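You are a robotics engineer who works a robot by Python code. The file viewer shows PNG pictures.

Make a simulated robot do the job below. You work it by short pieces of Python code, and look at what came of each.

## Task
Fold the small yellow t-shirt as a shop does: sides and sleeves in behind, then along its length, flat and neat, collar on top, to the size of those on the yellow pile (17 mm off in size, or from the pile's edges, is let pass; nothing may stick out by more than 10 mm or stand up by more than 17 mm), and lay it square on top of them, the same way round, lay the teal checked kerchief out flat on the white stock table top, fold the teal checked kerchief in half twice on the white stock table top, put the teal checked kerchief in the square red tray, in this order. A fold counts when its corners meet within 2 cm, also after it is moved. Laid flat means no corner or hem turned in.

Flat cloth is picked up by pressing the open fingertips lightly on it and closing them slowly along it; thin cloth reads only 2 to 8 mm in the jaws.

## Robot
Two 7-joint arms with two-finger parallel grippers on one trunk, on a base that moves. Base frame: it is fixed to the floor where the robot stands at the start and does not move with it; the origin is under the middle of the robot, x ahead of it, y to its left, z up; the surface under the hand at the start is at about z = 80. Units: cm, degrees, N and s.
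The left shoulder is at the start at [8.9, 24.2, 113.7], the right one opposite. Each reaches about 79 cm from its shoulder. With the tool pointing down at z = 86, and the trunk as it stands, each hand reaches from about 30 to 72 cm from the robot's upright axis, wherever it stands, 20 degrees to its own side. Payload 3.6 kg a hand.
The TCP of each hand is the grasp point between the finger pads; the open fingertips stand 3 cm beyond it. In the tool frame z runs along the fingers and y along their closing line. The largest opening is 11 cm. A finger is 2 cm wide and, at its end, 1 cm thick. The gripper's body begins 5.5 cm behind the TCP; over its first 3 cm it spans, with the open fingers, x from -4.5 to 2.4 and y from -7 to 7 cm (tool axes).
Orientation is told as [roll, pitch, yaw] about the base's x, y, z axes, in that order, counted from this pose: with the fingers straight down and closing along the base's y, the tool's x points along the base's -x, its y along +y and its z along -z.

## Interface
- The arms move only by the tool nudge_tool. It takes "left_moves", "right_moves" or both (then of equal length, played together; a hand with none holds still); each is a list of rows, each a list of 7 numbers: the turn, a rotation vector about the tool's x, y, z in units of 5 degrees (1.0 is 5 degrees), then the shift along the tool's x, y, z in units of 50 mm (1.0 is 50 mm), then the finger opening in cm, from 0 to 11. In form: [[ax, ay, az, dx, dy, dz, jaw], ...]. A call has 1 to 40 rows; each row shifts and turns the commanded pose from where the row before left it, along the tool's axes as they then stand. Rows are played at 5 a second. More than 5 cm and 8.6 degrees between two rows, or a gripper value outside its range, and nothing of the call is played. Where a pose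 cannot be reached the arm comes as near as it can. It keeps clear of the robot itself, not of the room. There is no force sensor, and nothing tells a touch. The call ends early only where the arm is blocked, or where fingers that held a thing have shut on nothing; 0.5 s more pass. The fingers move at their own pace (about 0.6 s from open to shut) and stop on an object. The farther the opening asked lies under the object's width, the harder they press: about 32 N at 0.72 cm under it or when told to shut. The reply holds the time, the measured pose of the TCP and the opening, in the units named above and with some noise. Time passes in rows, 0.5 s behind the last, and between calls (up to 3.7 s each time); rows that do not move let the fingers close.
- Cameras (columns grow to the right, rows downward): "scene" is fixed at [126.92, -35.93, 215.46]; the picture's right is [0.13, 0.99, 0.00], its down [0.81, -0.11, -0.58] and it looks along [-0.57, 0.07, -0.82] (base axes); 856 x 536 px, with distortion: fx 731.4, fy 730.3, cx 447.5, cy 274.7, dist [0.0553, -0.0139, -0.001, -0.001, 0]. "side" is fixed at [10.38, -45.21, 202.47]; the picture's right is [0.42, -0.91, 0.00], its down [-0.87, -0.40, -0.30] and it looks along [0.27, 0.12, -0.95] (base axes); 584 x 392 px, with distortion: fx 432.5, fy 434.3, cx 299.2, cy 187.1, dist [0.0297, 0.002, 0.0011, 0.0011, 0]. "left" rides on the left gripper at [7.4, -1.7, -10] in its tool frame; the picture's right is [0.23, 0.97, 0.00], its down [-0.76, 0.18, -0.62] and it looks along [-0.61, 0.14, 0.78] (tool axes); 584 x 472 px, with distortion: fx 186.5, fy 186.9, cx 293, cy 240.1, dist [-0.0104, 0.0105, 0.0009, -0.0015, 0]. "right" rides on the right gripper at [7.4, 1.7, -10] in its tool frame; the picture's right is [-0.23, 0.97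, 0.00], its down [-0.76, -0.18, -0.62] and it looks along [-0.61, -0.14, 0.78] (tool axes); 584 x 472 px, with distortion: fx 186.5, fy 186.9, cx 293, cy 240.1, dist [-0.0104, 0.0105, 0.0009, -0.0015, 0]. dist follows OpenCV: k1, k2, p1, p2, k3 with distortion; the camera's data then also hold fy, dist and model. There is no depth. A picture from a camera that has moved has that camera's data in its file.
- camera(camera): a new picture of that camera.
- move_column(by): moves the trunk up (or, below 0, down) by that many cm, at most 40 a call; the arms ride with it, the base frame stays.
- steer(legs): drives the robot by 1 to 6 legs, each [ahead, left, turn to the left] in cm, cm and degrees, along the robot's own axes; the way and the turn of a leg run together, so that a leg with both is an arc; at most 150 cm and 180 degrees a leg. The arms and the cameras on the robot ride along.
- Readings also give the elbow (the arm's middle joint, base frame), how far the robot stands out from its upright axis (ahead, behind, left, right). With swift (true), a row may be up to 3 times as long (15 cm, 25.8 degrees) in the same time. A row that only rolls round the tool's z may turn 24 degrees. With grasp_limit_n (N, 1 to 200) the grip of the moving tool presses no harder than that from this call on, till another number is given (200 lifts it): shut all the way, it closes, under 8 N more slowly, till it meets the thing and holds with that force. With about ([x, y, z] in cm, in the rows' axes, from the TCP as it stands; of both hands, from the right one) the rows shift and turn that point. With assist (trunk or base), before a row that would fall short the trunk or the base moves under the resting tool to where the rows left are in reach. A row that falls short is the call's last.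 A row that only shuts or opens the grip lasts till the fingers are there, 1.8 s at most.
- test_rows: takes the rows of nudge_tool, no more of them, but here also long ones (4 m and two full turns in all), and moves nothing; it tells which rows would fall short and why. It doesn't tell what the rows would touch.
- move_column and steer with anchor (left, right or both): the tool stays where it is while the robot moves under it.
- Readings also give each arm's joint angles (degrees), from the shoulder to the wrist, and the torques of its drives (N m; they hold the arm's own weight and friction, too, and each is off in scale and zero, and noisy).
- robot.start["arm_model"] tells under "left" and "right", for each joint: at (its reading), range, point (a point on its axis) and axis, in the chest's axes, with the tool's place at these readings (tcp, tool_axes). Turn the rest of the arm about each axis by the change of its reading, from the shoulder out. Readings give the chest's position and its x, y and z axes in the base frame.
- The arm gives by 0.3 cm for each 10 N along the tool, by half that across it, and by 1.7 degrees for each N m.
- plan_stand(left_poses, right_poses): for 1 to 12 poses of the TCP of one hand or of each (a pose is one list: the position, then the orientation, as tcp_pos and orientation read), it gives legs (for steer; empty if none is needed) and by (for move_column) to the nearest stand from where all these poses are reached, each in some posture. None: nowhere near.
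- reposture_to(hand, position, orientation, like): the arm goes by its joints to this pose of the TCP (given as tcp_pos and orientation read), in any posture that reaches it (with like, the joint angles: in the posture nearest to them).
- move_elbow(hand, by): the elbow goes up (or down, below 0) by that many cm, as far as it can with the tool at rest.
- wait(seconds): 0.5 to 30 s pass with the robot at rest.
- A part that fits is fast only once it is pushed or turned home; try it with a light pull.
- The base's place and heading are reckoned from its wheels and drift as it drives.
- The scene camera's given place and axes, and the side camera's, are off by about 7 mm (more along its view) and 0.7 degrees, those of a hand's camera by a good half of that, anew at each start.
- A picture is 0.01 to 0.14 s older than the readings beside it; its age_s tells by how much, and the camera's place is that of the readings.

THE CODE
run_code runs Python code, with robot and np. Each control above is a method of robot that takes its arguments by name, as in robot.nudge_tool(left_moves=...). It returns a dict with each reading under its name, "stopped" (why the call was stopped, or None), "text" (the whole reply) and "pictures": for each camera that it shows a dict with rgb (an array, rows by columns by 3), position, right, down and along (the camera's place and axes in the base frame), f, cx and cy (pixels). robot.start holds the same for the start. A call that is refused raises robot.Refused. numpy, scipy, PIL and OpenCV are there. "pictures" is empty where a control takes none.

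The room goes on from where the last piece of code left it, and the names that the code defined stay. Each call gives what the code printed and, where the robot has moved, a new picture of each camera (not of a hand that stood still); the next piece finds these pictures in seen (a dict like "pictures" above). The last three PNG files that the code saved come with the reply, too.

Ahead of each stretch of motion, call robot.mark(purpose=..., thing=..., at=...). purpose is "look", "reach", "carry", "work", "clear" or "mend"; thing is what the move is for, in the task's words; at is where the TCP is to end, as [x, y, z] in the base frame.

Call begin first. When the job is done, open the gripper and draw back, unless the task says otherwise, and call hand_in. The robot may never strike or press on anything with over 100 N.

Request:
begin()

```text
The code runs in /workdir/runs/start0.
clock: 0.0
left_tcp_pos: [40.91, -3.18, 112.48]
left_orientation: [0.3, 0.3, -0.1]
left_grip_width: 10.99
left_joint angles: [133.4, 7.1, -94.0, 92.3, -92.6, 108.8, -131.3]
left_joint torques: [12.29, 4.11, 7.54, -3.79, 0.0, -0.02, -0.13]
left_elbow: [35.4, 25.11, 130.31]
right_tcp_pos: [31.68, -47.15, 114.61]
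right_orientation: [0.2, 0.2, 0.3]
right_grip_width: 10.99
right_joint angles: [35.0, 135.0, -18.9, 113.0, 163.8, -102.3, 35.2]
right_joint torques: [2.95, 8.03, 5.24, -5.09, 0.03, -0.09, 0.05]
right_elbow: [2.68, -46.9, 134.4]
trunk travel left (down, up): [-25.4, 50.9]
robot x, y, heading: [0.16, -0.03, -0.1]
stands out: [47.0, 28.0, 31.0, 54.0]
chest position: [6.95, -0.02, 114.08]
chest axes: [[0.9814, 0.0, -0.1921], [0.0, 1.0, 0.0002], [0.1921, -0.0002, 0.9814]]
at 0 s; pictures: scene, right, left, side
```

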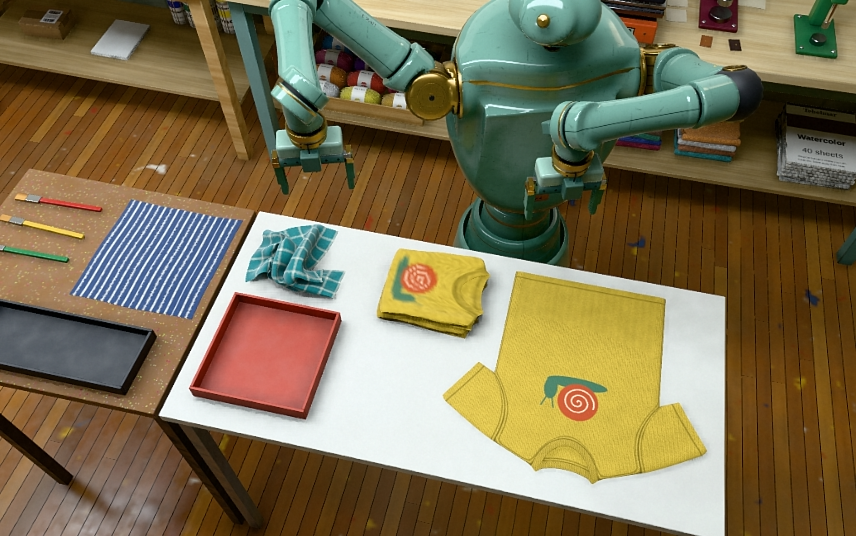

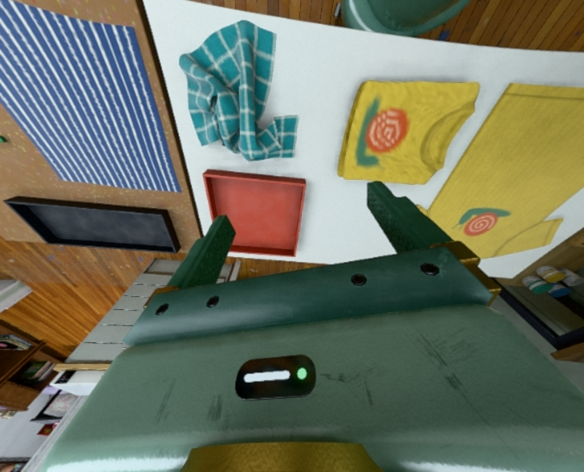

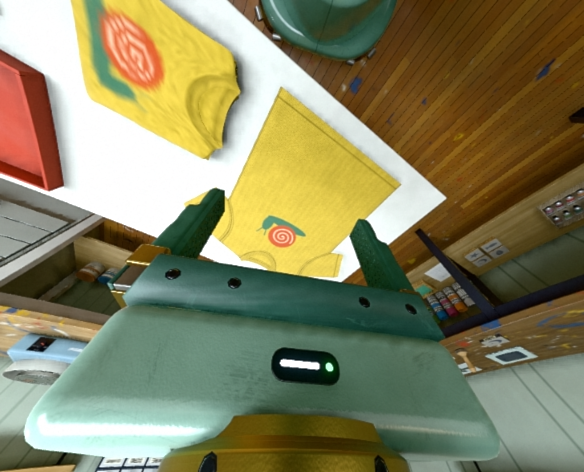

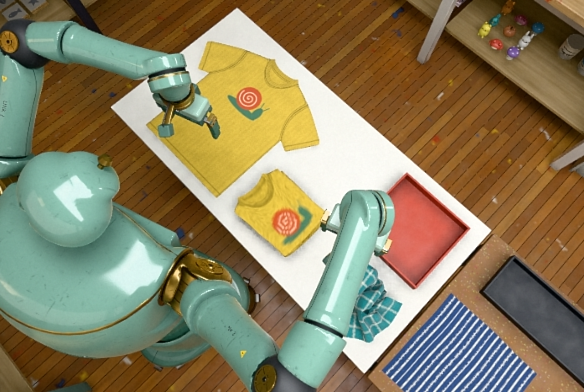

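```python
import cv2, numpy as np, json
from PIL import Image
print(robot.start.keys())
for k,v in robot.start['pictures'].items():
    print(k, {a:(b if a!='rgb' else b.shape) for a,b in v.items()})
print(robot.start['arm_model'])
print([m for m in dir(robot) if not m.startswith('_')])
P=robot.start['pictures']
def up(img,box,s,name):
    x0,y0,x1,y1=box
    im=Image.fromarray(img).crop(box).resize((int((x1-x0)*s),int((y1-y0)*s)),Image.BICUBIC)
    im.save(name)
up(P['scene']['rgb'],(420,240,740,500),4,'a.png')
up(P['scene']['rgb'],(170,200,510,430),4,'b.png')
up(P['side']['rgb'],(100,0,500,392),3,'c.png')
```

```text
dict_keys(['stopped', 'text', 'clock', 'left_tcp_pos', 'left_orientation', 'left_grip_width', 'left_joint angles', 'left_joint torques', 'left_elbow', 'right_tcp_pos', 'right_orientation', 'right_grip_width', 'right_joint angles', 'right_joint torques', 'right_elbow', 'trunk travel left (down, up)', 'robot x, y, heading', 'stands out', 'chest position', 'chest axes', 'pictures', 'arm_model'])
scene {'position': array([126.92, -35.93, 215.46]), 'right': array([0.1291, 0.9916, 0.    ]), 'down': array([ 0.8109, -0.1055, -0.5756]), 'along': array([-0.5708,  0.0743, -0.8177]), 'f': 731.4, 'cx': 447.5, 'cy': 274.7, 'fy': 730.3, 'dist': array([ 0.0553, -0.0139, -0.001 , -0.001 ,  0.    ]), 'model': 'radial', 'age_s': 0.027, 'rgb': (536, 856, 3)}
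right {'position': array([ 24.27, -45.54, 124.65]), 'right': array([0.2221, 0.975 , 0.0036]), 'down': array([ 0.764 , -0.1764,  0.6206]), 'along': array([ 0.6057, -0.1351, -0.7842]), 'f': 186.5, 'cx': 293.0, 'cy': 240.1, 'fy': 186.9, 'dist': array([-0.0104,  0.0105,  0.0009, -0.0015,  0.    ]), 'model': 'radial', 'age_s': 0.043, 'rgb': (472, 584, 3)}
left {'position': array([ 33.62,  -5.02, 122.48]), 'right': array([-0.2246,  0.9744,  0.0057]), 'down': array([0.7659, 0.1729, 0.6194]), 'along': array([ 0.6025,  0.1435, -0.7851]), 'f': 186.5, 'cx': 293.0, 'cy': 240.1, 'fy': 186.9, 'dist': array([-0.0104,  0.0105,  0.0009, -0.0015,  0.    ]), 'model': 'radial', 'age_s': 0.029, 'rgb': (472, 584, 3)}
side {'position': array([ 10.38, -45.21, 202.47]), 'right': array([ 0.4184, -0.9083,  0.    ]), 'down': array([-0.8668, -0.3993, -0.2987]), 'along': array([ 0.2713,  0.125 , -0.9544]), 'f': 432.5, 'cx': 299.2, 'cy': 187.1, 'fy': 434.3, 'dist': array([0.0297, 0.002 , 0.0011, 0.0011, 0.    ]), 'model': 'radial', 'age_s': 0.037, 'rgb': (392, 584, 3)}
{'left': {'at': [133.44, 7.1, -93.95, 92.27, -92.56, 108.83, -131.27], 'range': [[-66.0, 170.0], [-23.0, 147.0], [-147.0, 147.0], [2.0, 144.0], [-164.0, 164.0], [-164.0, 164.0], [-172.0, 172.0]], 'point': [[1.94, 17.39, 0.02], [1.94, 24.19, 0.01], [8.69, 25.35, 6.4], [24.82, 25.17, 21.41], [27.93, 16.25, 23.48], [30.05, -3.22, 23.63], [31.07, -3.19, 18.23]], 'axis': [[0.0, -1.0, 0.0002], [-0.6879, 0.0002, 0.7258], [-0.7203, -0.1237, -0.6826], [0.6801, 0.0682, -0.73], [-0.1082, 0.9941, -0.0079], [0.5469, 0.5676, 0.6155], [-0.1866, -0.0043, 0.9824]], 'slides': [False, False, False, False, False, False, False], 'tcp': [33.59, -3.14, 4.97], 'tool_axes': [[-0.9824, 0.0022, -0.1866], [0.0014, 1.0, 0.0046], [0.1866, 0.0043, -0.9824]]}, 'right':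 {'at': [34.98, 134.97, -18.95, 113.01, 163.78, -102.28, 35.25], 'range': [[-66.0, 170.0], [-23.0, 147.0], [-147.0, 147.0], [2.0, 144.0], [-164.0, 164.0], [-164.0, 164.0], [-172.0, 172.0]], 'point': [[1.94, -17.34, 0.02], [1.94, -24.15, 0.02], [-1.85, -30.77, 5.44], [-8.07, -46.88, 19.12], [1.03, -48.44, 22.0], [20.47, -47.17, 23.96], [21.52, -47.14, 18.56]], 'axis': [[0.0, -1.0, 0.0002], [-0.8191, -0.0001, -0.5737], [-0.4055, -0.7073, 0.5791], [-0.1179, 0.6686, 0.7342], [0.9929, 0.0653, 0.1], [0.59, -0.7024, -0.3981], [0.19, 0.0039, -0.9818]], 'slides': [False, False, False, False, False, False, False], 'tcp': [24.08, -47.09, 5.31], 'tool_axes': [[-0.9818, -0.0056, -0.19], [-0.0062, 1.0, 0.0028], [0.19, 0.0039, -0.9818]]}}
['Refused', 'start']
at 0 s; pictures: a.png, b.png, c.png
```

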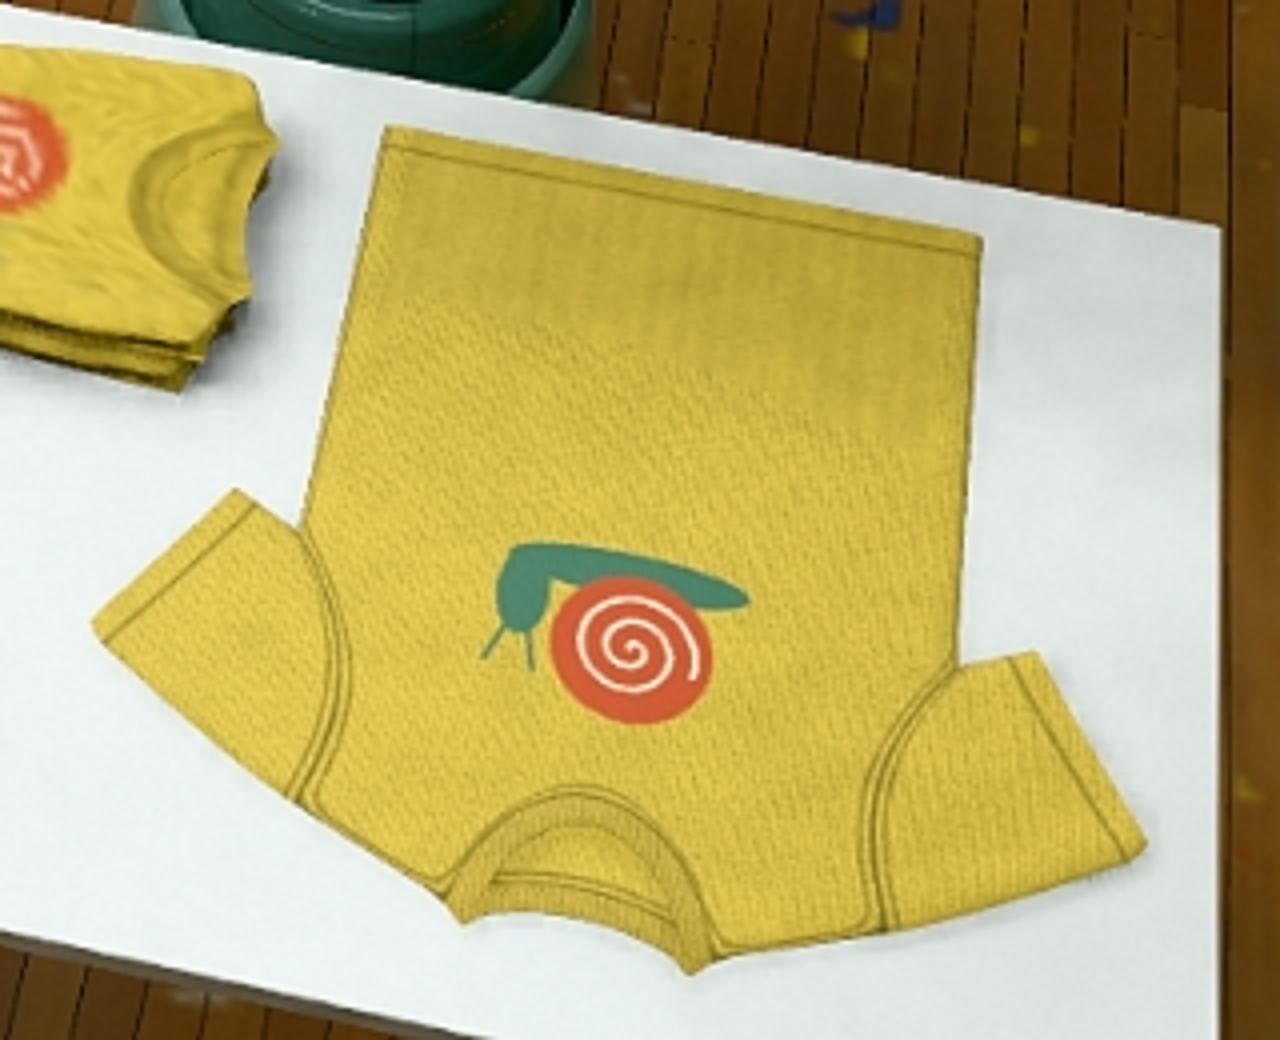

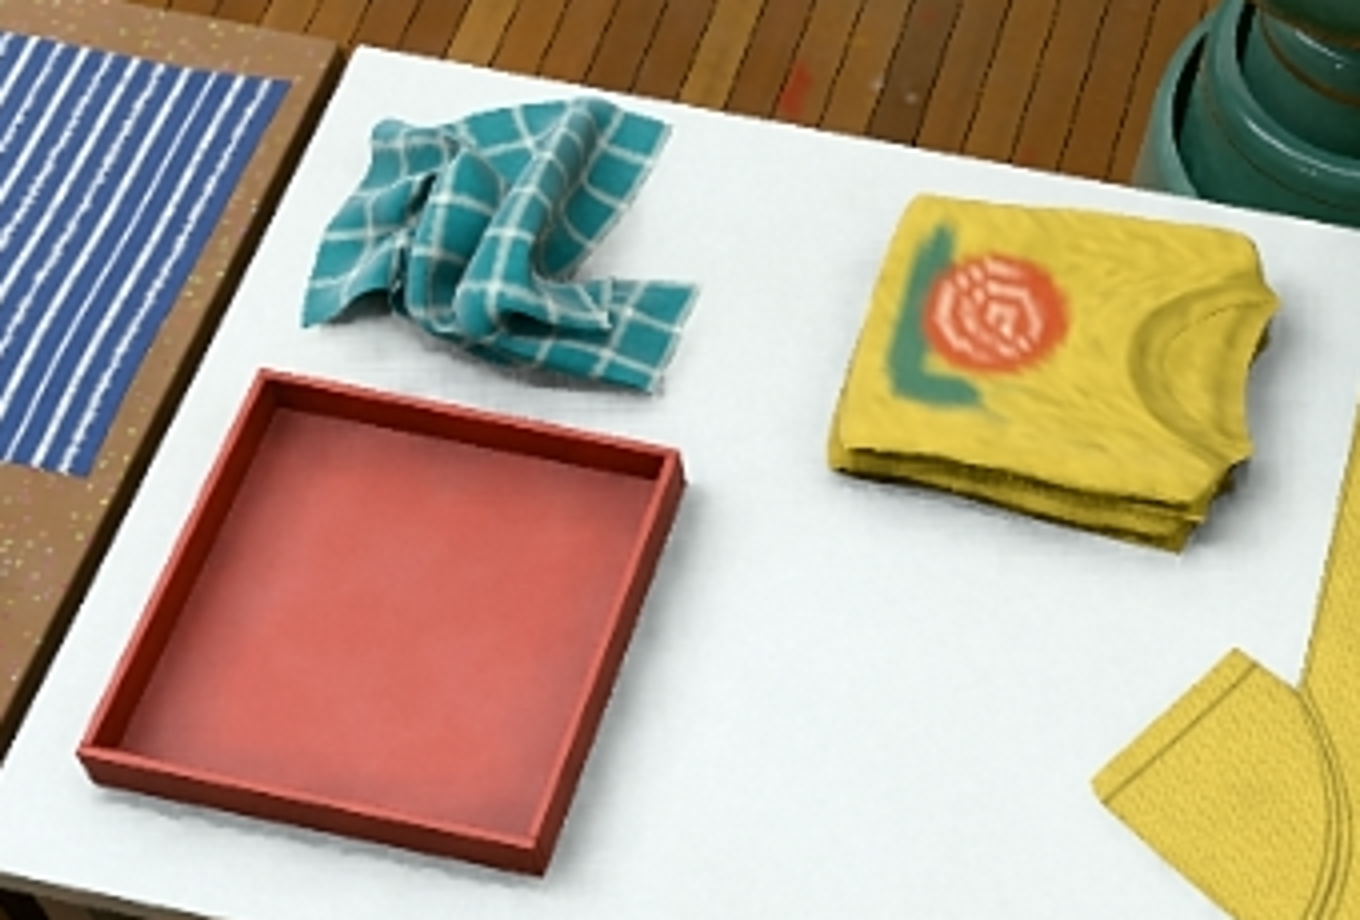

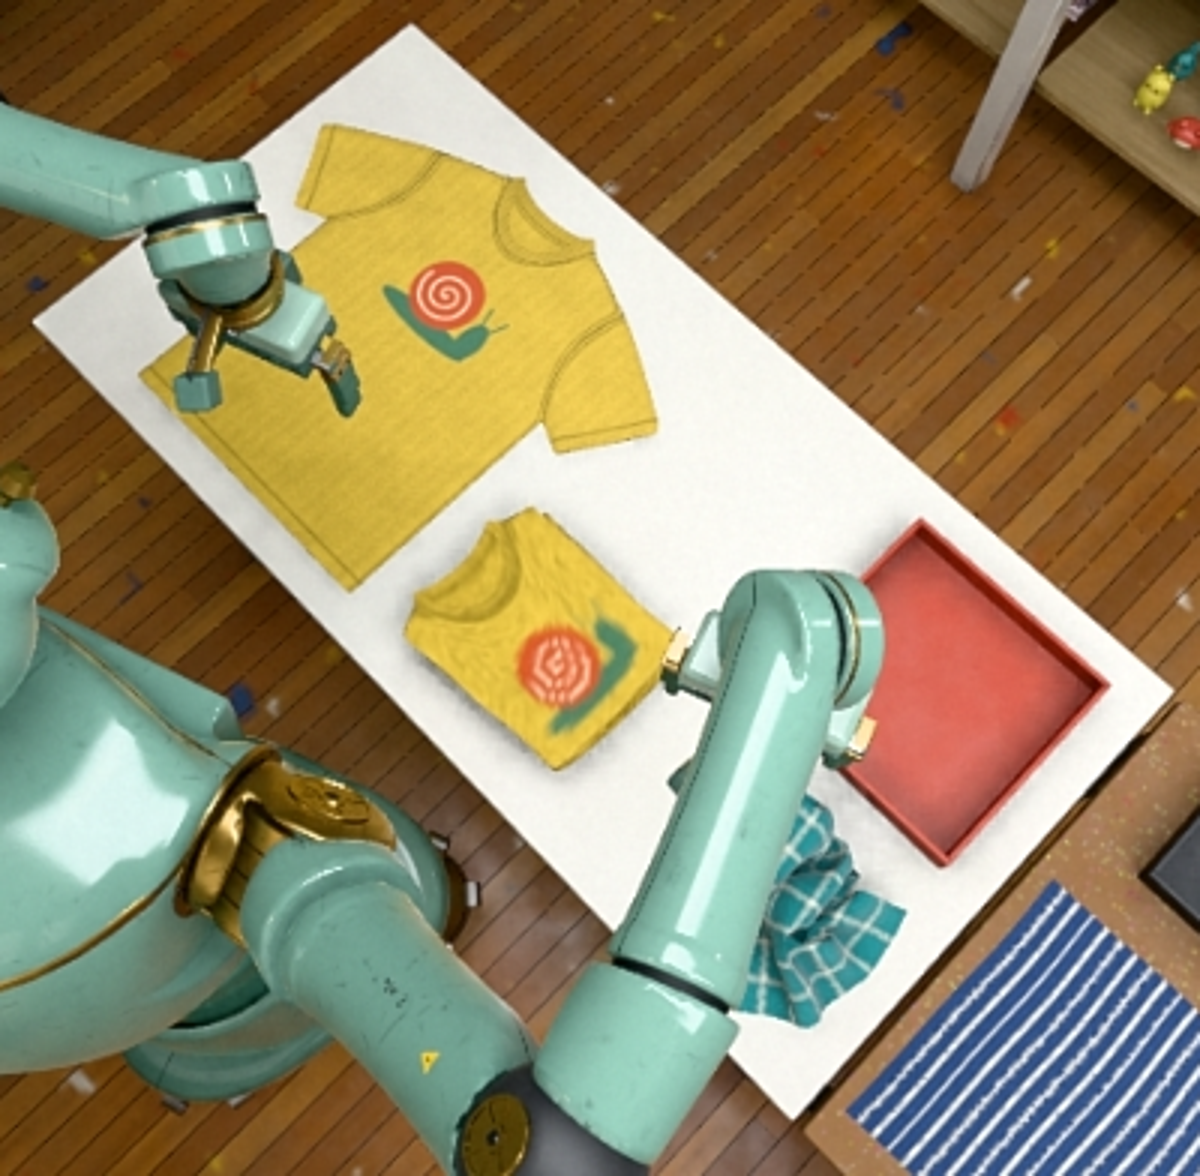

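```python
def Kof(c): return np.array([[c['f'],0,c['cx']],[0,c.get('fy',c['f']),c['cy']],[0,0,1.]])
def Rof(c): return np.array([c['right'],c['down'],c['along']],float)
def proj(c,X):
    X=np.atleast_2d(np.array(X,float))
    Y=(X-c['position'])@Rof(c).T
    x=Y[:,0]/Y[:,2]; y=Y[:,1]/Y[:,2]
    k1,k2,p1,p2,k3=c['dist']
    r2=x*x+y*y; g=1+k1*r2+k2*r2**2+k3*r2**3
    xd=x*g+2*p1*x*y+p2*(r2+2*x*x); yd=y*g+p1*(r2+2*y*y)+2*p2*x*y
    u=c['f']*xd+c['cx']; v=c.get('fy',c['f'])*yd+c['cy']
    bad=Y[:,2]<=0.01
    u[bad]=-1e4; v[bad]=-1e4
    return np.stack([u,v],1)
def ray(c,uv):
    p=cv2.undistortPoints(np.array(uv,float).reshape(-1,1,2),Kof(c),np.array(c['dist'],float)).reshape(-1,2)
    d=np.c_[p,np.ones(len(p))]@Rof(c)
    return d/np.linalg.norm(d,axis=1,keepdims=True)
def bp(c,uv,z):
    d=ray(c,uv); t=(z-c['position'][2])/d[:,2]
    return c['position']+d*t[:,None]
def tri(obs):
    A=np.zeros((3,3));b=np.zeros(3)
    for c,uv in obs:
        d=ray(c,uv)[0]; M=np.eye(3)-np.outer(d,d); A+=M;b+=M@c['position']
    X=np.linalg.solve(A,b)
    return X,[np.round(proj(c,X)[0]-uv,1) for c,uv in obs]
def ortho(c,x0,x1,y0,y1,z,s=12,grid=5,name=None,marks=()):
    # top = +x (far), left = +y
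    H=int((x1-x0)*s);W=int((y1-y0)*s)
    xs=x1-(np.arange(H)+.5)/s; ys=y1-(np.arange(W)+.5)/s
    X,Y=np.meshgrid(xs,ys,indexing='ij')
    uv=proj(c,np.stack([X.ravel(),Y.ravel(),np.full(X.size,z)],1)).astype(np.float32)
    im=cv2.remap(c['rgb'],uv[:,0].reshape(H,W),uv[:,1].reshape(H,W),cv2.INTER_CUBIC)
    im=im.copy()
    if grid:
        ov=im.copy()
        for x in np.arange(np.ceil(x0/grid)*grid,x1,grid):
            r=int((x1-x)*s); cv2.line(ov,(0,r),(W,r),(0,0,255),1)
        for y in np.arange(np.ceil(y0/grid)*grid,y1,grid):
            r=int((y1-y)*s); cv2.line(ov,(r,0),(r,H),(0,0,255),1)
        im=cv2.addWeighted(ov,.3,im,.7,0)
        for x in np.arange(np.ceil(x0/grid)*grid,x1,grid):
            r=int((x1-x)*s); cv2.putText(im,'%g'%x,(2,r-2),0,.45,(255,0,255),1,cv2.LINE_AA)
        for y in np.arange(np.ceil(y0/grid)*grid,y1,grid):
            r=int((y1-y)*s); cv2.putText(im,'%g'%y,(r+2,12),0,.45,(255,0,255),1,cv2.LINE_AA)
    for m in marks:
        cv2.drawMarker(im,(int((y1-m[1])*s),int((x1-m[0])*s)),(255,0,0),cv2.MARKER_CROSS,10,1)
    if name: Image.fromarray(im).save(name)
    return im
S,D=P['scene'],P['side']
def A(u,v): return np.array([420+(u+.5)/4-.5,240+(v+.5)/4-.5])
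def B(u,v): return np.array([170+(u+.5)/4-.5,200+(v+.5)/4-.5])
def C(u,v): return np.array([100+(u+.5)/3-.5,0+(v+.5)/3-.5])
pts={'hemR':(A(386,126),C(353,592)),'hemL':(A(983,238),C(139,375)),'slR_top':(A(92,626),C(657,432)),'slR_bot':(A(236,488),C(557,454)),
'slL_top':(A(1148,847),C(324,124)),'slL_bot':(A(1035,651),C(296,206)),'colR':(A(464,924),C(593,240)),'colL':(A(694,976),C(523,177)),
'tabNL':(A(1220,227),C(33,321)),'tabNR':(B(357,45),C(794,1119)),'pitR':(A(301,526),C(542,421)),'snail':(A(632,652),C(447,294)),
'trayFL':(B(543,848),C(921,519)),'trayFR':(B(78,750),C(1109,685)),'trayNR':(B(262,369),C(946,866)),'pileSn':(B(1000,314),C(560,667)),
'pileColN':(B(1280,300),C(404,632)),'pileColF':(B(1252,455),C(490,522)),'pileBN':(B(915,195),C(555,771)),'kerch':(B(304,327),C(906,910))}
for k,(a,b) in pts.items():
    X,e=tri([(S,a),(D,b)]); print(k,X.round(1),e,bp(S,a,80)[0].round(1),bp(D,b,80)[0].round(1))
ortho(S,20,90,-70,50,80,10,name='a.png');ortho(D,20,90,-70,50,80,10,name='b.png');
```

```text
hemR [32.6 -8.  78.7] [array([-0.8,  0.3]), array([-0.6, -0.2])] [33.4 -8.  80. ] [32.4 -8.5 80. ]
hemL [44.2 23.6 78.2] [array([-1.1,  0.5]), array([-0.8, -0.4])] [45.1 23.2 80. ] [43.7 22.4 80. ]
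slR_top [ 61.1 -28.4  77.9] [array([-0.3,  0.1]), array([-0.2, -0.1])] [ 62.1 -28.5  80. ] [ 60.3 -28.8  80. ]
slR_bot [ 54.4 -20.   78.4] [array([-0.8,  0.2]), array([-0.5, -0.2])] [ 55.3 -20.   80. ] [ 53.8 -20.5  80. ]
slL_top [79.4 20.9 78. ] [array([-1.8,  0.7]), array([-1. , -0.5])] [80.1 20.4 80. ] [78.3 19.4 80. ]
slL_bot [68.8 18.6 78.2] [array([-1.7,  0.7]), array([-1.1, -0.5])] [69.5 18.3 80. ] [68.  17.3 80. ]
colR [ 78.9 -12.7  77.7] [array([-1.1,  0.3]), array([-0.6, -0.2])] [ 79.7 -12.9  80. ] [ 77.6 -13.5  80. ]
colL [82.8 -2.4 77.7] [array([-1.1,  0.4]), array([-0.6, -0.3])] [83.5 -2.7 80. ] [81.5 -3.4 80. ]
tabNL [44.9 37.1 78. ] [array([-0.8,  0.4]), array([-0.6, -0.3])] [46.1 36.2 80. ] [44.4 35.5 80. ]
tabNR [  6.5 -66.2  78.4] [array([ 1.3, -0.1]), array([1.1, 0.4])] [  7.9 -66.1  80. ] [  6.6 -65.6  80. ]
pitR [ 57.1 -17.   78.4] [array([-0.9,  0.3]), array([-0.6, -0.2])] [ 57.9 -17.   80. ] [ 56.5 -17.6  80. ]
snail [66.2 -1.4 78.1] [array([-0.8,  0.3]), array([-0.5, -0.2])] [67.  -1.7 80. ] [65.4 -2.2 80. ]
trayFL [ 62.3 -56.1  80.9] [array([-1.3,  0.1]), array([-0.8, -0.2])] [ 61.9 -56.   80. ] [ 62.7 -56.5  80. ]
trayFR [ 54.1 -78.5  81.3] [array([ 1.5, -0.1]), array([1. , 0.3])] [ 53.3 -79.2  80. ] [ 54.5 -78.5  80. ]
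trayNR [ 31.9 -70.3  81.4] [array([ 1.3, -0.1]), array([1. , 0.3])] [ 30.9 -70.9  80. ] [ 32.1 -70.3  80. ]
pileSn [ 33.7 -30.2  81.7] [array([-0.8,  0.2]), array([-0.6, -0.2])] [ 32.5 -30.   80. ] [ 34.1 -30.2  80. ]
pileColN [ 31.4 -13.9  76.7] [array([-1. ,  0.3]), array([-0.8, -0.3])] [ 33.6 -14.2  80. ] [ 30.9 -14.9  80. ]
pileColF [ 44.2 -17.6  80.9] [array([-0.6,  0.2]), array([-0.5, -0.2])] [ 43.6 -17.4  80. ] [ 44.5 -17.6  80. ]
pileBN [ 24.7 -34.1  81.6] [array([-0.4,  0.1]), array([-0.3, -0.1])] [ 23.5 -34.   80. ] [ 24.9 -34.   80. ]
kerch [ 27.2 -68.9  78.4] [array([ 1. , -0.1]), array([0.8, 0.3])] [ 28.4 -68.7  80. ] [ 26.9 -68.3  80. ]
at 0 s; pictures: a.png, b.png
```

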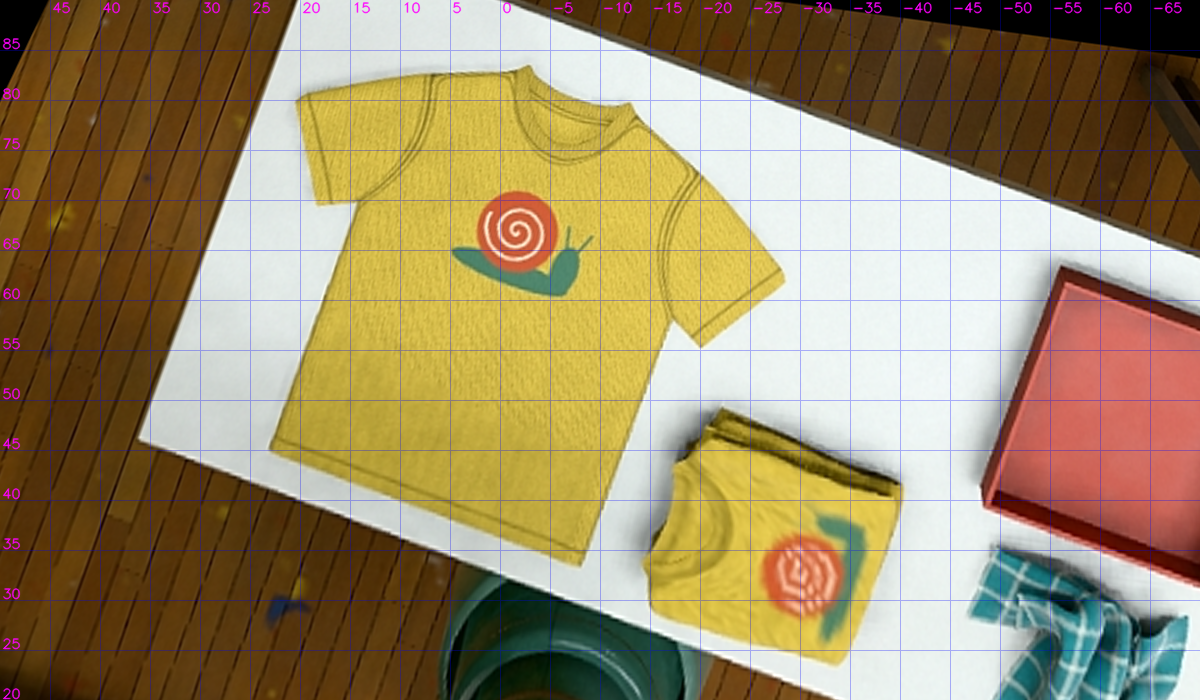

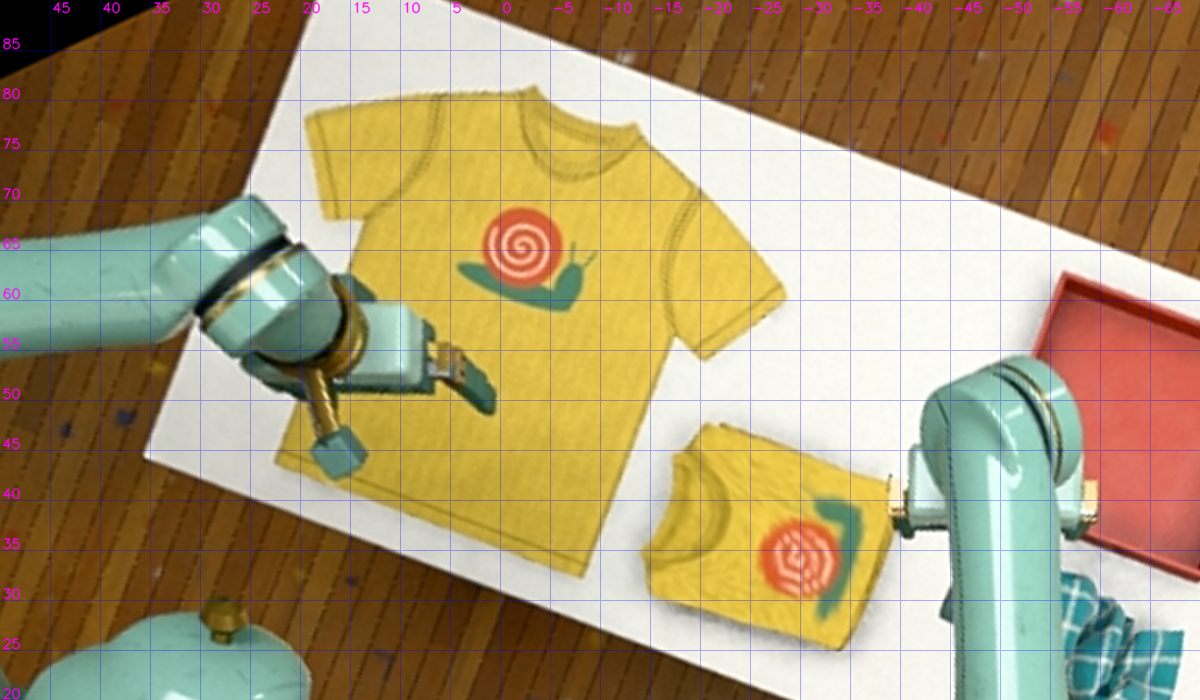

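```python
up(P['left']['rgb'],(0,0,460,300),3,'a.png')
up(P['right']['rgb'],(130,0,584,300),3,'b.png')
up(P['scene']['rgb'],(250,100,630,230),4,'c.png')
```

```text
at 0 s; pictures: a.png, b.png, c.png
```

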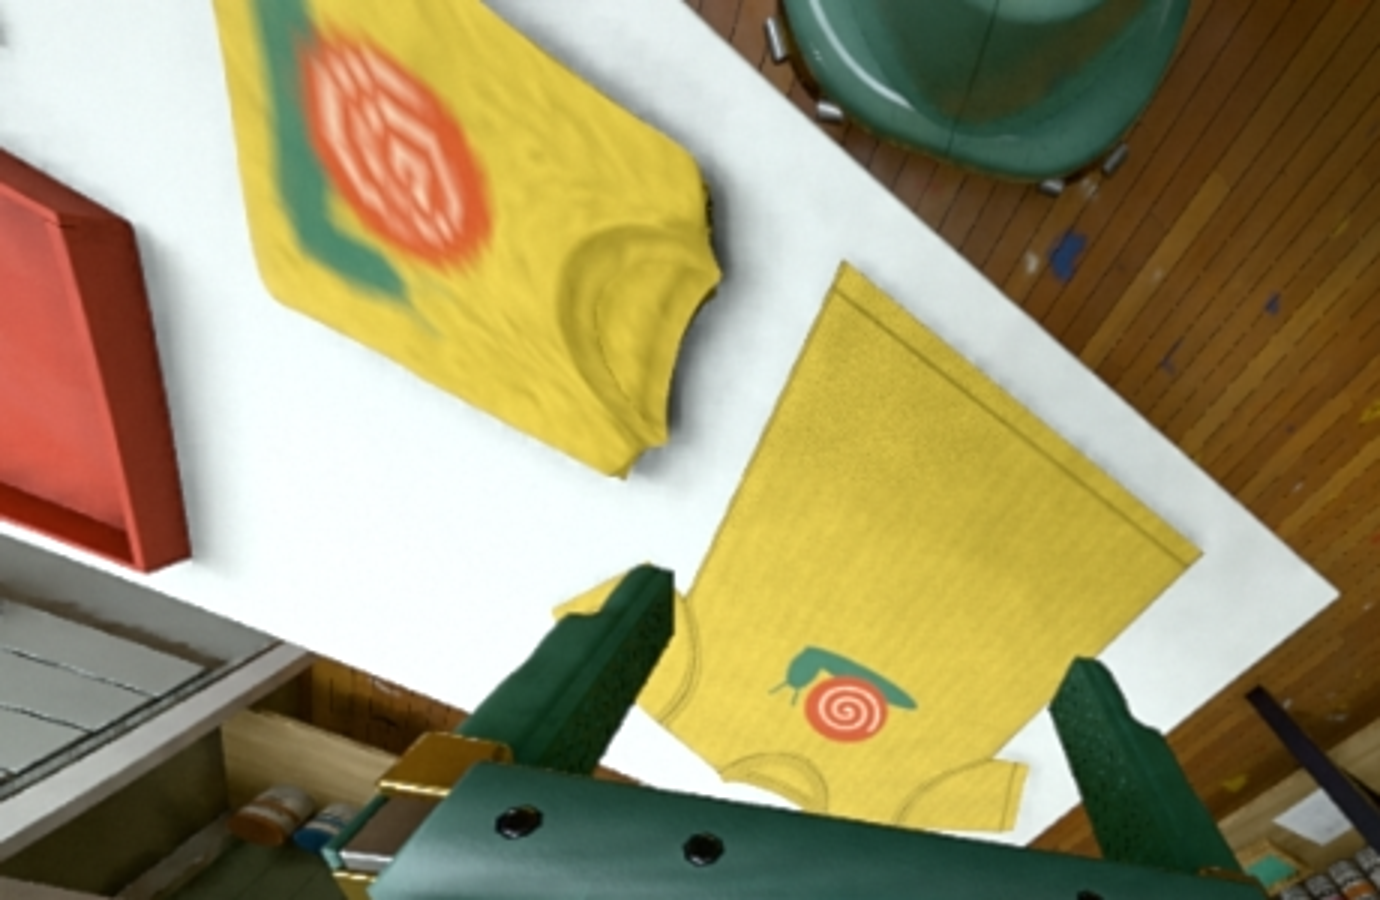

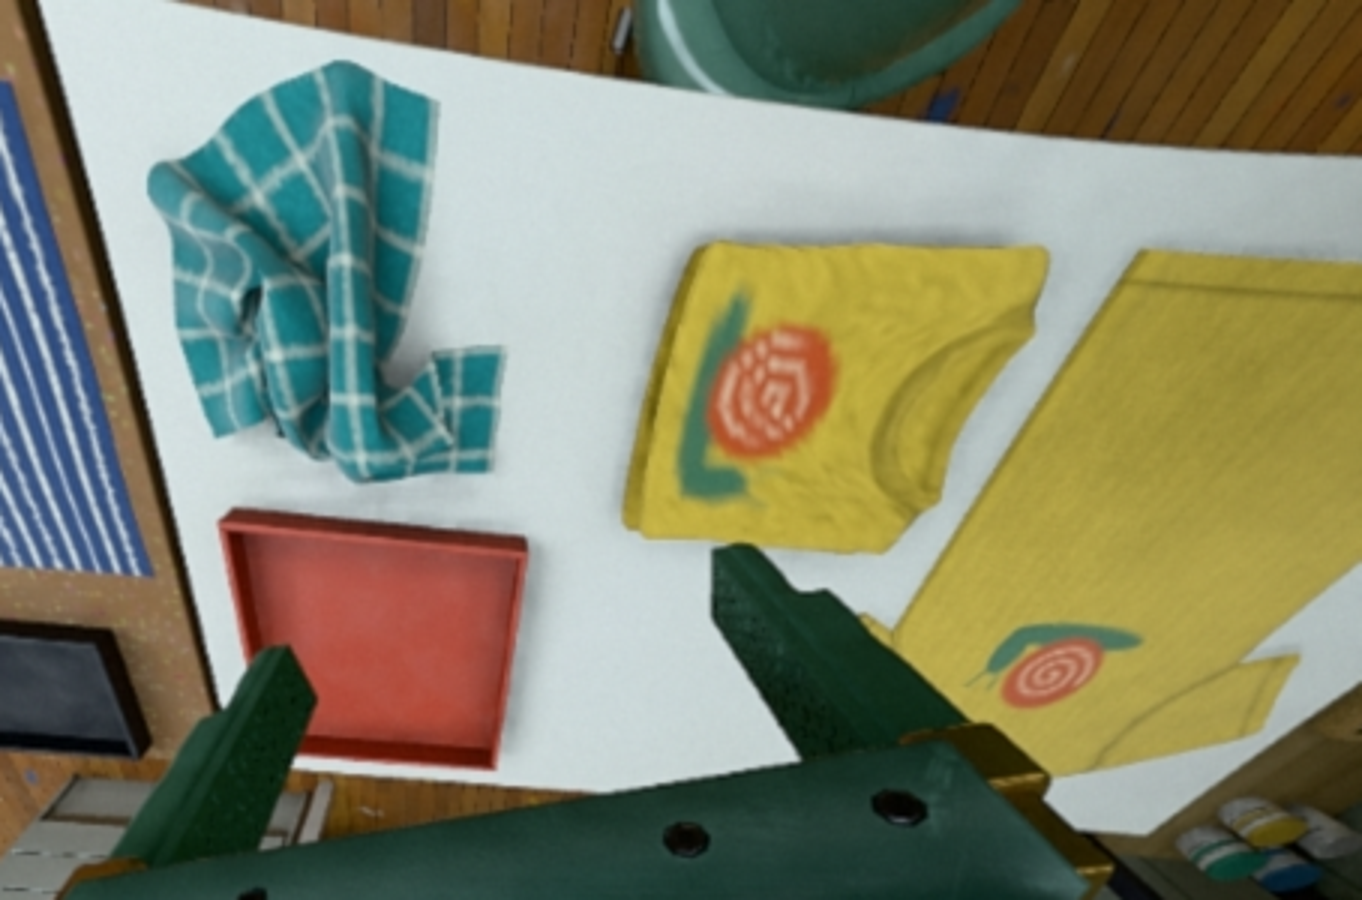

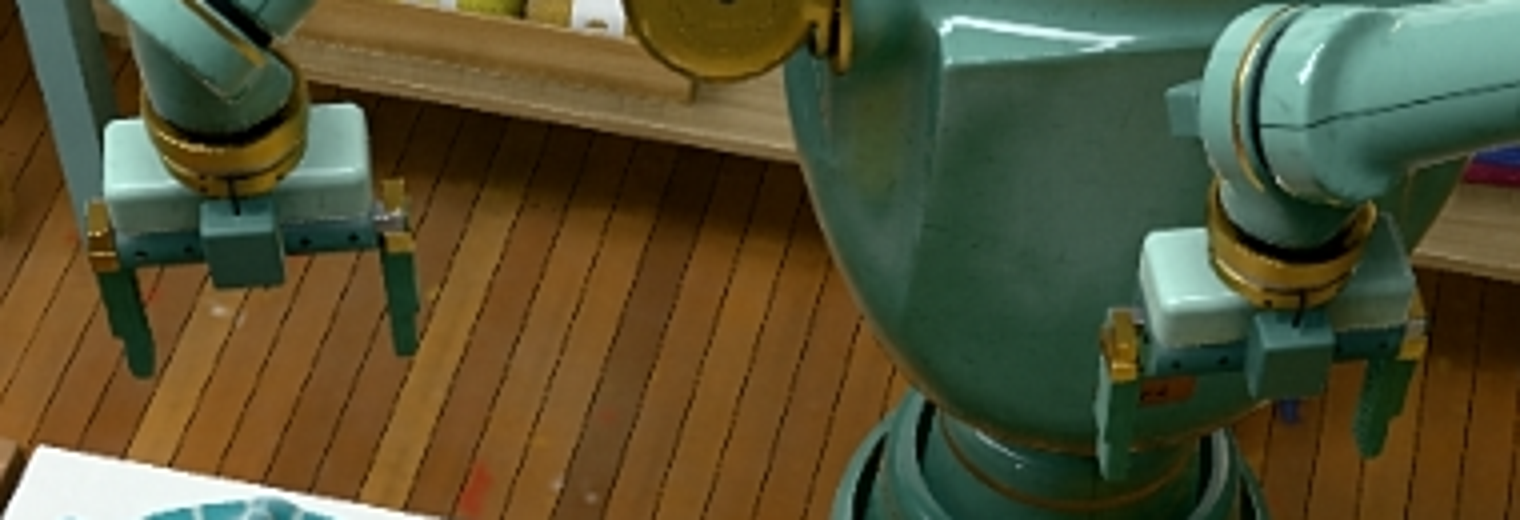

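```python
from scipy.spatial.transform import Rotation as Rot
from scipy.optimize import least_squares
def LL(u,v): return np.array([(u+.5)/3-.5,(v+.5)/3-.5])
def RR(u,v): return np.array([130+(u+.5)/3-.5,(v+.5)/3-.5])
def E(u,v): return np.array([250+(u+.5)/4-.5,100+(v+.5)/4-.5])
obs={k:{'scene':a,'side':b} for k,(a,b) in pts.items() if not k.startswith('pile')}
obs['hemR'].update(left=LL(844,260),right=RR(1142,250))
obs['hemL'].update(left=LL(1203,553))
obs['tabNL'].update(left=LL(1339,594))
obs['snail'].update(left=LL(845,711),right=RR(1052,673))
obs['slL_top'].update(left=LL(1013,831),right=RR(1262,731))
obs['slL_bot'].update(left=LL(1028,764),right=RR(1299,655))
obs['slR_top'].update(left=LL(552,610))
obs['pitR'].update(left=LL(688,596),right=RR(895,634))
obs['kerch'].update(right=RR(216,438))
obs['trayNR'].update(right=RR(219,521))
obs['trayFL'].update(right=RR(496,769),left=LL(146,572))
obs['tabFL']={'side':C(412,23),'right':RR(1147,835)}
obs['tabFR']={'side':C(1174,691),'scene':np.array([159,416.])}
obs['k2']={'scene':B(698,283),'right':RR(507,346)}
obs['k3']={'scene':B(672,123),'right':RR(440,101)}
obs['trayNL']={'scene':B(682,450),'right':RR(527,549),'left':LL(56,222)}
obs['tail']={'scene':A(750,601),'side':C(383,286),'left':LL(918,707),'right':RR(1143,640)}
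flat=['hemR','hemL','slR_top','slR_bot','slL_top','slL_bot','colR','colL','pitR','snail','tail']
tab=['tabNL','tabNR','tabFL','tabFR']
cams=['scene','side','left','right']
def adj(c,p):
    c2=dict(c); R=Rot.from_rotvec(np.radians(p[3:6])).as_matrix()
    c2['position']=c['position']+p[:3]
    for k in('right','down','along'): c2[k]=R@c[k]
    return c2
def Rtool(o): return Rot.from_euler('xyz',o,degrees=True).as_matrix()@np.diag([-1.,1,-1])
st=robot.start
def tip(h,s): return np.array(st[h+'_tcp_pos'])+Rtool(st[h+'_orientation'])@np.array([0,s*6.0,3.0])
fing=[(tip('right',-1),'scene',E(141,372)),(tip('right',1),'scene',E(406,349)),(tip('left',-1),'scene',E(1111,473)),(tip('left',1),'scene',E(1372,452)),(tip('left',-1),'side',C(349,411))]
for X,c,uv in fing: print(proj(P[c],X)[0].round(1),uv)
names=list(obs)
X0=np.array([tri([(P[c],uv) for c,uv in obs[k].items()])[0] for k in names])
def res(v):
    cp=v[:24].reshape(4,6); z=v[24]; X=v[25:].reshape(-1,3)
    cs={c:adj(P[c],cp[i]) for i,c in enumerate(cams)}
    r=[]
    for i,k in enumerate(names):
        for c,uv in obs[k].items(): r+=list((proj(cs[c],X[i])[0]-uv)/0.5)
        if k in flat: r.append((X[i,2]-z-0.3)/0.1)
        if k in tab: r.append((X[i,2]-z)/0.05)
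    for Xf,c,uv in fing: r+=list((proj(cs[c],Xf)[0]-uv)/2.5)
    for i,c in enumerate(cams):
        sp,sr=(0.6,0.5) if i<2 else (0.35,0.35)
        r+=list(cp[i,:3]/sp)+list(cp[i,3:]/sr)
    return np.array(r)
sol=least_squares(res,np.r_[np.zeros(24),78.5,X0.ravel()],loss='soft_l1')
cp=sol.x[:24].reshape(4,6);print(cp.round(2),sol.x[24],sol.cost)
cov=np.linalg.inv(sol.jac.T@sol.jac);print('sd z',cov[24,24]**.5)
XX=dict(zip(names,sol.x[25:].reshape(-1,3)))
CS={c:adj(P[c],cp[i]) for i,c in enumerate(cams)}
for k in names: print(k,XX[k].round(2),{c:(proj(CS[c],XX[k])[0]-uv).round(1).tolist() for c,uv in obs[k].items()})
for X,c,uv in fing: print(proj(CS[c],X)[0].round(1),uv)
```

```text
[291.3 191.7] [284.875 192.625]
[355.3 185.4] [351.125 186.875]
[529.5 213.3] [527.375 217.875]
[592.  206.8] [592.625 212.625]
[214.1 131.3] [216.         136.66666667]
[[-1.48  0.1  -0.36  0.45 -0.31  0.19]
 [ 0.54  0.23  0.36  0.15 -0.2   0.75]
 [-0.39  0.2   0.59 -0.55 -0.14 -0.08]
 [-0.01 -0.18  0.02 -0.54 -0.03 -1.15]] 79.33433841215393 39.042742970428066
sd z 0.44602110766094655
hemR [32.86 -7.3  79.67] {'scene': [-0.2, 0.3], 'side': [-0.7, 0.2], 'left': [-0.1, 0.4], 'right': [-0.1, -0.4]}
hemL [44.12 24.04 79.62] {'scene': [-0.2, -0.1], 'side': [-0.2, -0.3], 'left': [-0.0, -0.0]}
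slR_top [ 61.41 -27.51  79.59] {'scene': [0.1, -0.2], 'side': [0.1, 0.2], 'left': [-0.1, 0.6]}
slR_bot [ 54.69 -19.18  79.68] {'scene': [-0.1, 0.3], 'side': [-0.4, 0.3]}
slL_top [79.   21.54 79.64] {'scene': [0.1, -0.3], 'side': [-0.4, 0.0], 'left': [0.3, -0.1], 'right': [-0.9, 0.6]}
slL_bot [68.65 19.16 79.71] {'scene': [-0.4, 0.6], 'side': [-0.1, -0.2], 'left': [0.3, 0.0], 'right': [0.0, -0.7]}
colR [ 78.89 -11.88  79.61] {'scene': [0.1, -0.1], 'side': [0.2, -0.2]}
colL [82.63 -1.64 79.62] {'scene': [0.1, -0.1], 'side': [0.4, -0.1]}
tabNL [44.75 37.4  79.33] {'scene': [0.1, -0.3], 'side': [0.1, -0.2], 'left': [-0.2, -0.1]}
tabNR [  7.78 -65.23  79.33] {'scene': [-0.1, -0.0], 'side': [-0.1, -0.0]}
pitR [ 57.34 -16.18  79.67] {'scene': [-0.0, 0.6], 'side': [-0.3, 0.2], 'left': [-0.4, 0.3], 'right': [0.2, -1.5]}
snail [66.15 -0.76 79.64] {'scene': [0.1, -0.1], 'side': [0.3, 0.4], 'left': [0.7, -0.0], 'right': [-0.1, 0.4]}
trayFL [ 62.84 -54.83  82.68] {'scene': [-1.4, -0.0], 'side': [-0.9, -0.1], 'right': [0.3, -0.1], 'left': [0.0, 0.1]}
trayFR [ 54.97 -76.88  83.09] {'scene': [0.3, 0.0], 'side': [0.6, 0.1]}
trayNR [ 33.11 -69.    82.84] {'scene': [0.2, 0.0], 'side': [0.3, -0.4], 'right': [-0.2, -0.3]}
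kerch [ 28.33 -67.68  79.71] {'scene': [-0.1, -0.0], 'side': [0.0, -0.1], 'right': [0.1, -0.1]}
tabFL [95.34 18.99 79.33] {'side': [0.1, 0.1], 'right': [0.2, 0.1]}
tabFR [ 58.53 -83.45  79.33] {'side': [-0.0, -0.3], 'scene': [-0.1, -0.2]}
k2 [ 27.98 -45.76  79.77] {'scene': [0.4, -0.1], 'right': [-0.3, 0.1]}
k3 [ 16.38 -46.77  79.92] {'scene': [0.2, -0.0], 'right': [-0.1, 0.0]}
trayNL [ 41.25 -46.97  83.07] {'scene': [-0.1, 0.5], 'right': [1.1, 2.1], 'left': [0.1, -1.1]}
tail [64.1   5.86 79.61] {'scene': [0.1, -0.1], 'side': [0.3, 0.3], 'left': [0.1, -0.1], 'right': [0.1, 0.5]}
[287.1 191.9] [284.875 192.625]
[351.9 185.9] [351.125 186.875]
[527.4 215.6] [527.375 217.875]
[590.5 209.5] [592.625 212.625]
[216.9 135.2] [216.         136.66666667]
at 0 s; pictures: none, as the robot has not moved
```

```python
TH=np.radians(-19.8)
RT=Rot.from_euler('z',TH).as_matrix()
def T2B(p): return (RT@np.array(p,float).T).T
def B2T(p): return (RT.T@np.array(p,float).T).T
CP={c:cp[i].copy() for i,c in enumerate(cams)}
# hand camera corrections in the camera's own axes
HC={h:(Rof(P[h])@CP[h][:3],Rof(P[h])@CP[h][3:]) for h in('left','right')}
def cal(name,c):
    if name in('scene','side'): return adj(c,CP[name])
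    R=Rof(c).T
    return adj(c,np.r_[R@HC[name][0],R@HC[name][1]])
def tcam(name,c):
    c=cal(name,c); c=dict(c)
    for k in('position','right','down','along'): c[k]=B2T(c[k])
    return c
ZT=79.35
TS,TD,TL,TR=[tcam(c,P[c]) for c in cams]
for k in names: print(k,B2T(XX[k]).round(1))
ortho(TS,25,88,-62,54,79.6,12,name='a.png')
a=ortho(TS,28,58,-32,2,83.5,22,grid=2);b=ortho(TD,28,58,-32,2,83.5,22,grid=2);c=ortho(TL,28,58,-32,2,83.5,22,grid=2);d=ortho(TR,28,58,-32,2,83.5,22,grid=2)
Image.fromarray(np.vstack([np.hstack([a,b]),np.hstack([c,d])])).save('b.png')
for k,o in {'colN':[(TS,B(1280,300)),(TL,LL(721,274)),(TR,RR(1034,330)),(TD,C(413,590))],'colF':[(TS,B(1252,455)),(TL,LL(667,443)),(TR,RR(940,502)),(TD,C(490,522))],'shF':[(TS,B(1200,503)),(TL,LL(622,478)),(TR,RR(886,552)),(TD,C(532,507))],'sn':[(TS,B(1000,314)),(TL,LL(405,160)),(TR,RR(775,392)),(TD,C(560,667))],
  'shN':[(TS,B(1250,238)),(TL,LL(695,157)),(TR,RR(1046,249)),(TD,C(404,632))],'bF':[(TS,B(845,446)),(TL,LL(272,295)),(TR,RR(643,537))],'bN':[(TS,B(917,195)),(TR,RR(708,243)),(TD,C(555,768))]}.items():
    X,e=tri(o);print(k,X.round(1),e)
```

```text
hemR [33.4  4.3 79.7]
hemL [33.4 37.6 79.6]
slR_top [67.1 -5.1 79.6]
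slR_bot [58.   0.5 79.7]
slL_top [67.  47.  79.6]
slL_bot [58.1 41.3 79.7]
colR [78.2 15.5 79.6]
colL [78.3 26.4 79.6]
tabNL [29.4 50.3 79.3]
tabNR [ 29.4 -58.7  79.3]
pitR [59.4  4.2 79.7]
snail [62.5 21.7 79.6]
trayFL [ 77.7 -30.3  82.7]
trayFR [ 77.8 -53.7  83.1]
trayNR [ 54.5 -53.7  82.8]
kerch [ 49.6 -54.1  79.7]
tabFL [83.3 50.2 79.3]
tabFR [ 83.3 -58.7  79.3]
k2 [ 41.8 -33.6  79.8]
k3 [ 31.3 -38.5  79.9]
trayNL [ 54.7 -30.2  83.1]
tail [58.3 27.2 79.6]
colN [37.6 -1.1 82.5] [array([0.3, 0.2]), array([0.4, 0.1]), array([1.4, 0.3]), array([0.7, 0.9])]
colF [47.8 -0.8 82.4] [array([-0.2,  0. ]), array([-0.1, -0.4]), array([-0.1, -0.2]), array([-0.1, -0.4])]
shF [51.6 -2.8 82.7] [array([0.3, 0.7]), array([-1. , -0.3]), array([ 0.6, -0.4]), array([-0.2,  0.1])]
sn [ 42.2 -16.1  83. ] [array([-0.6, -0.1]), array([0.1, 0.7]), array([-0.6,  0.1]), array([-0.8, -0.2])]
shN [34.1 -3.7 83.1] [array([-0.4, -0.3]), array([1.2, 2.3]), array([ 1.2, -0.1]), array([0.4, 0.9])]
bF [ 52.4 -21.9  83. ] [array([0. , 0.2]), array([-0.5, -0.2]), array([ 0.2, -0.2])]
bN [ 35.4 -22.7  82.9] [array([-0.9,  0.4]), array([ 1. , -0.8]), array([-0.2, -0.1])]
at 0 s; pictures: a.png, b.png
```

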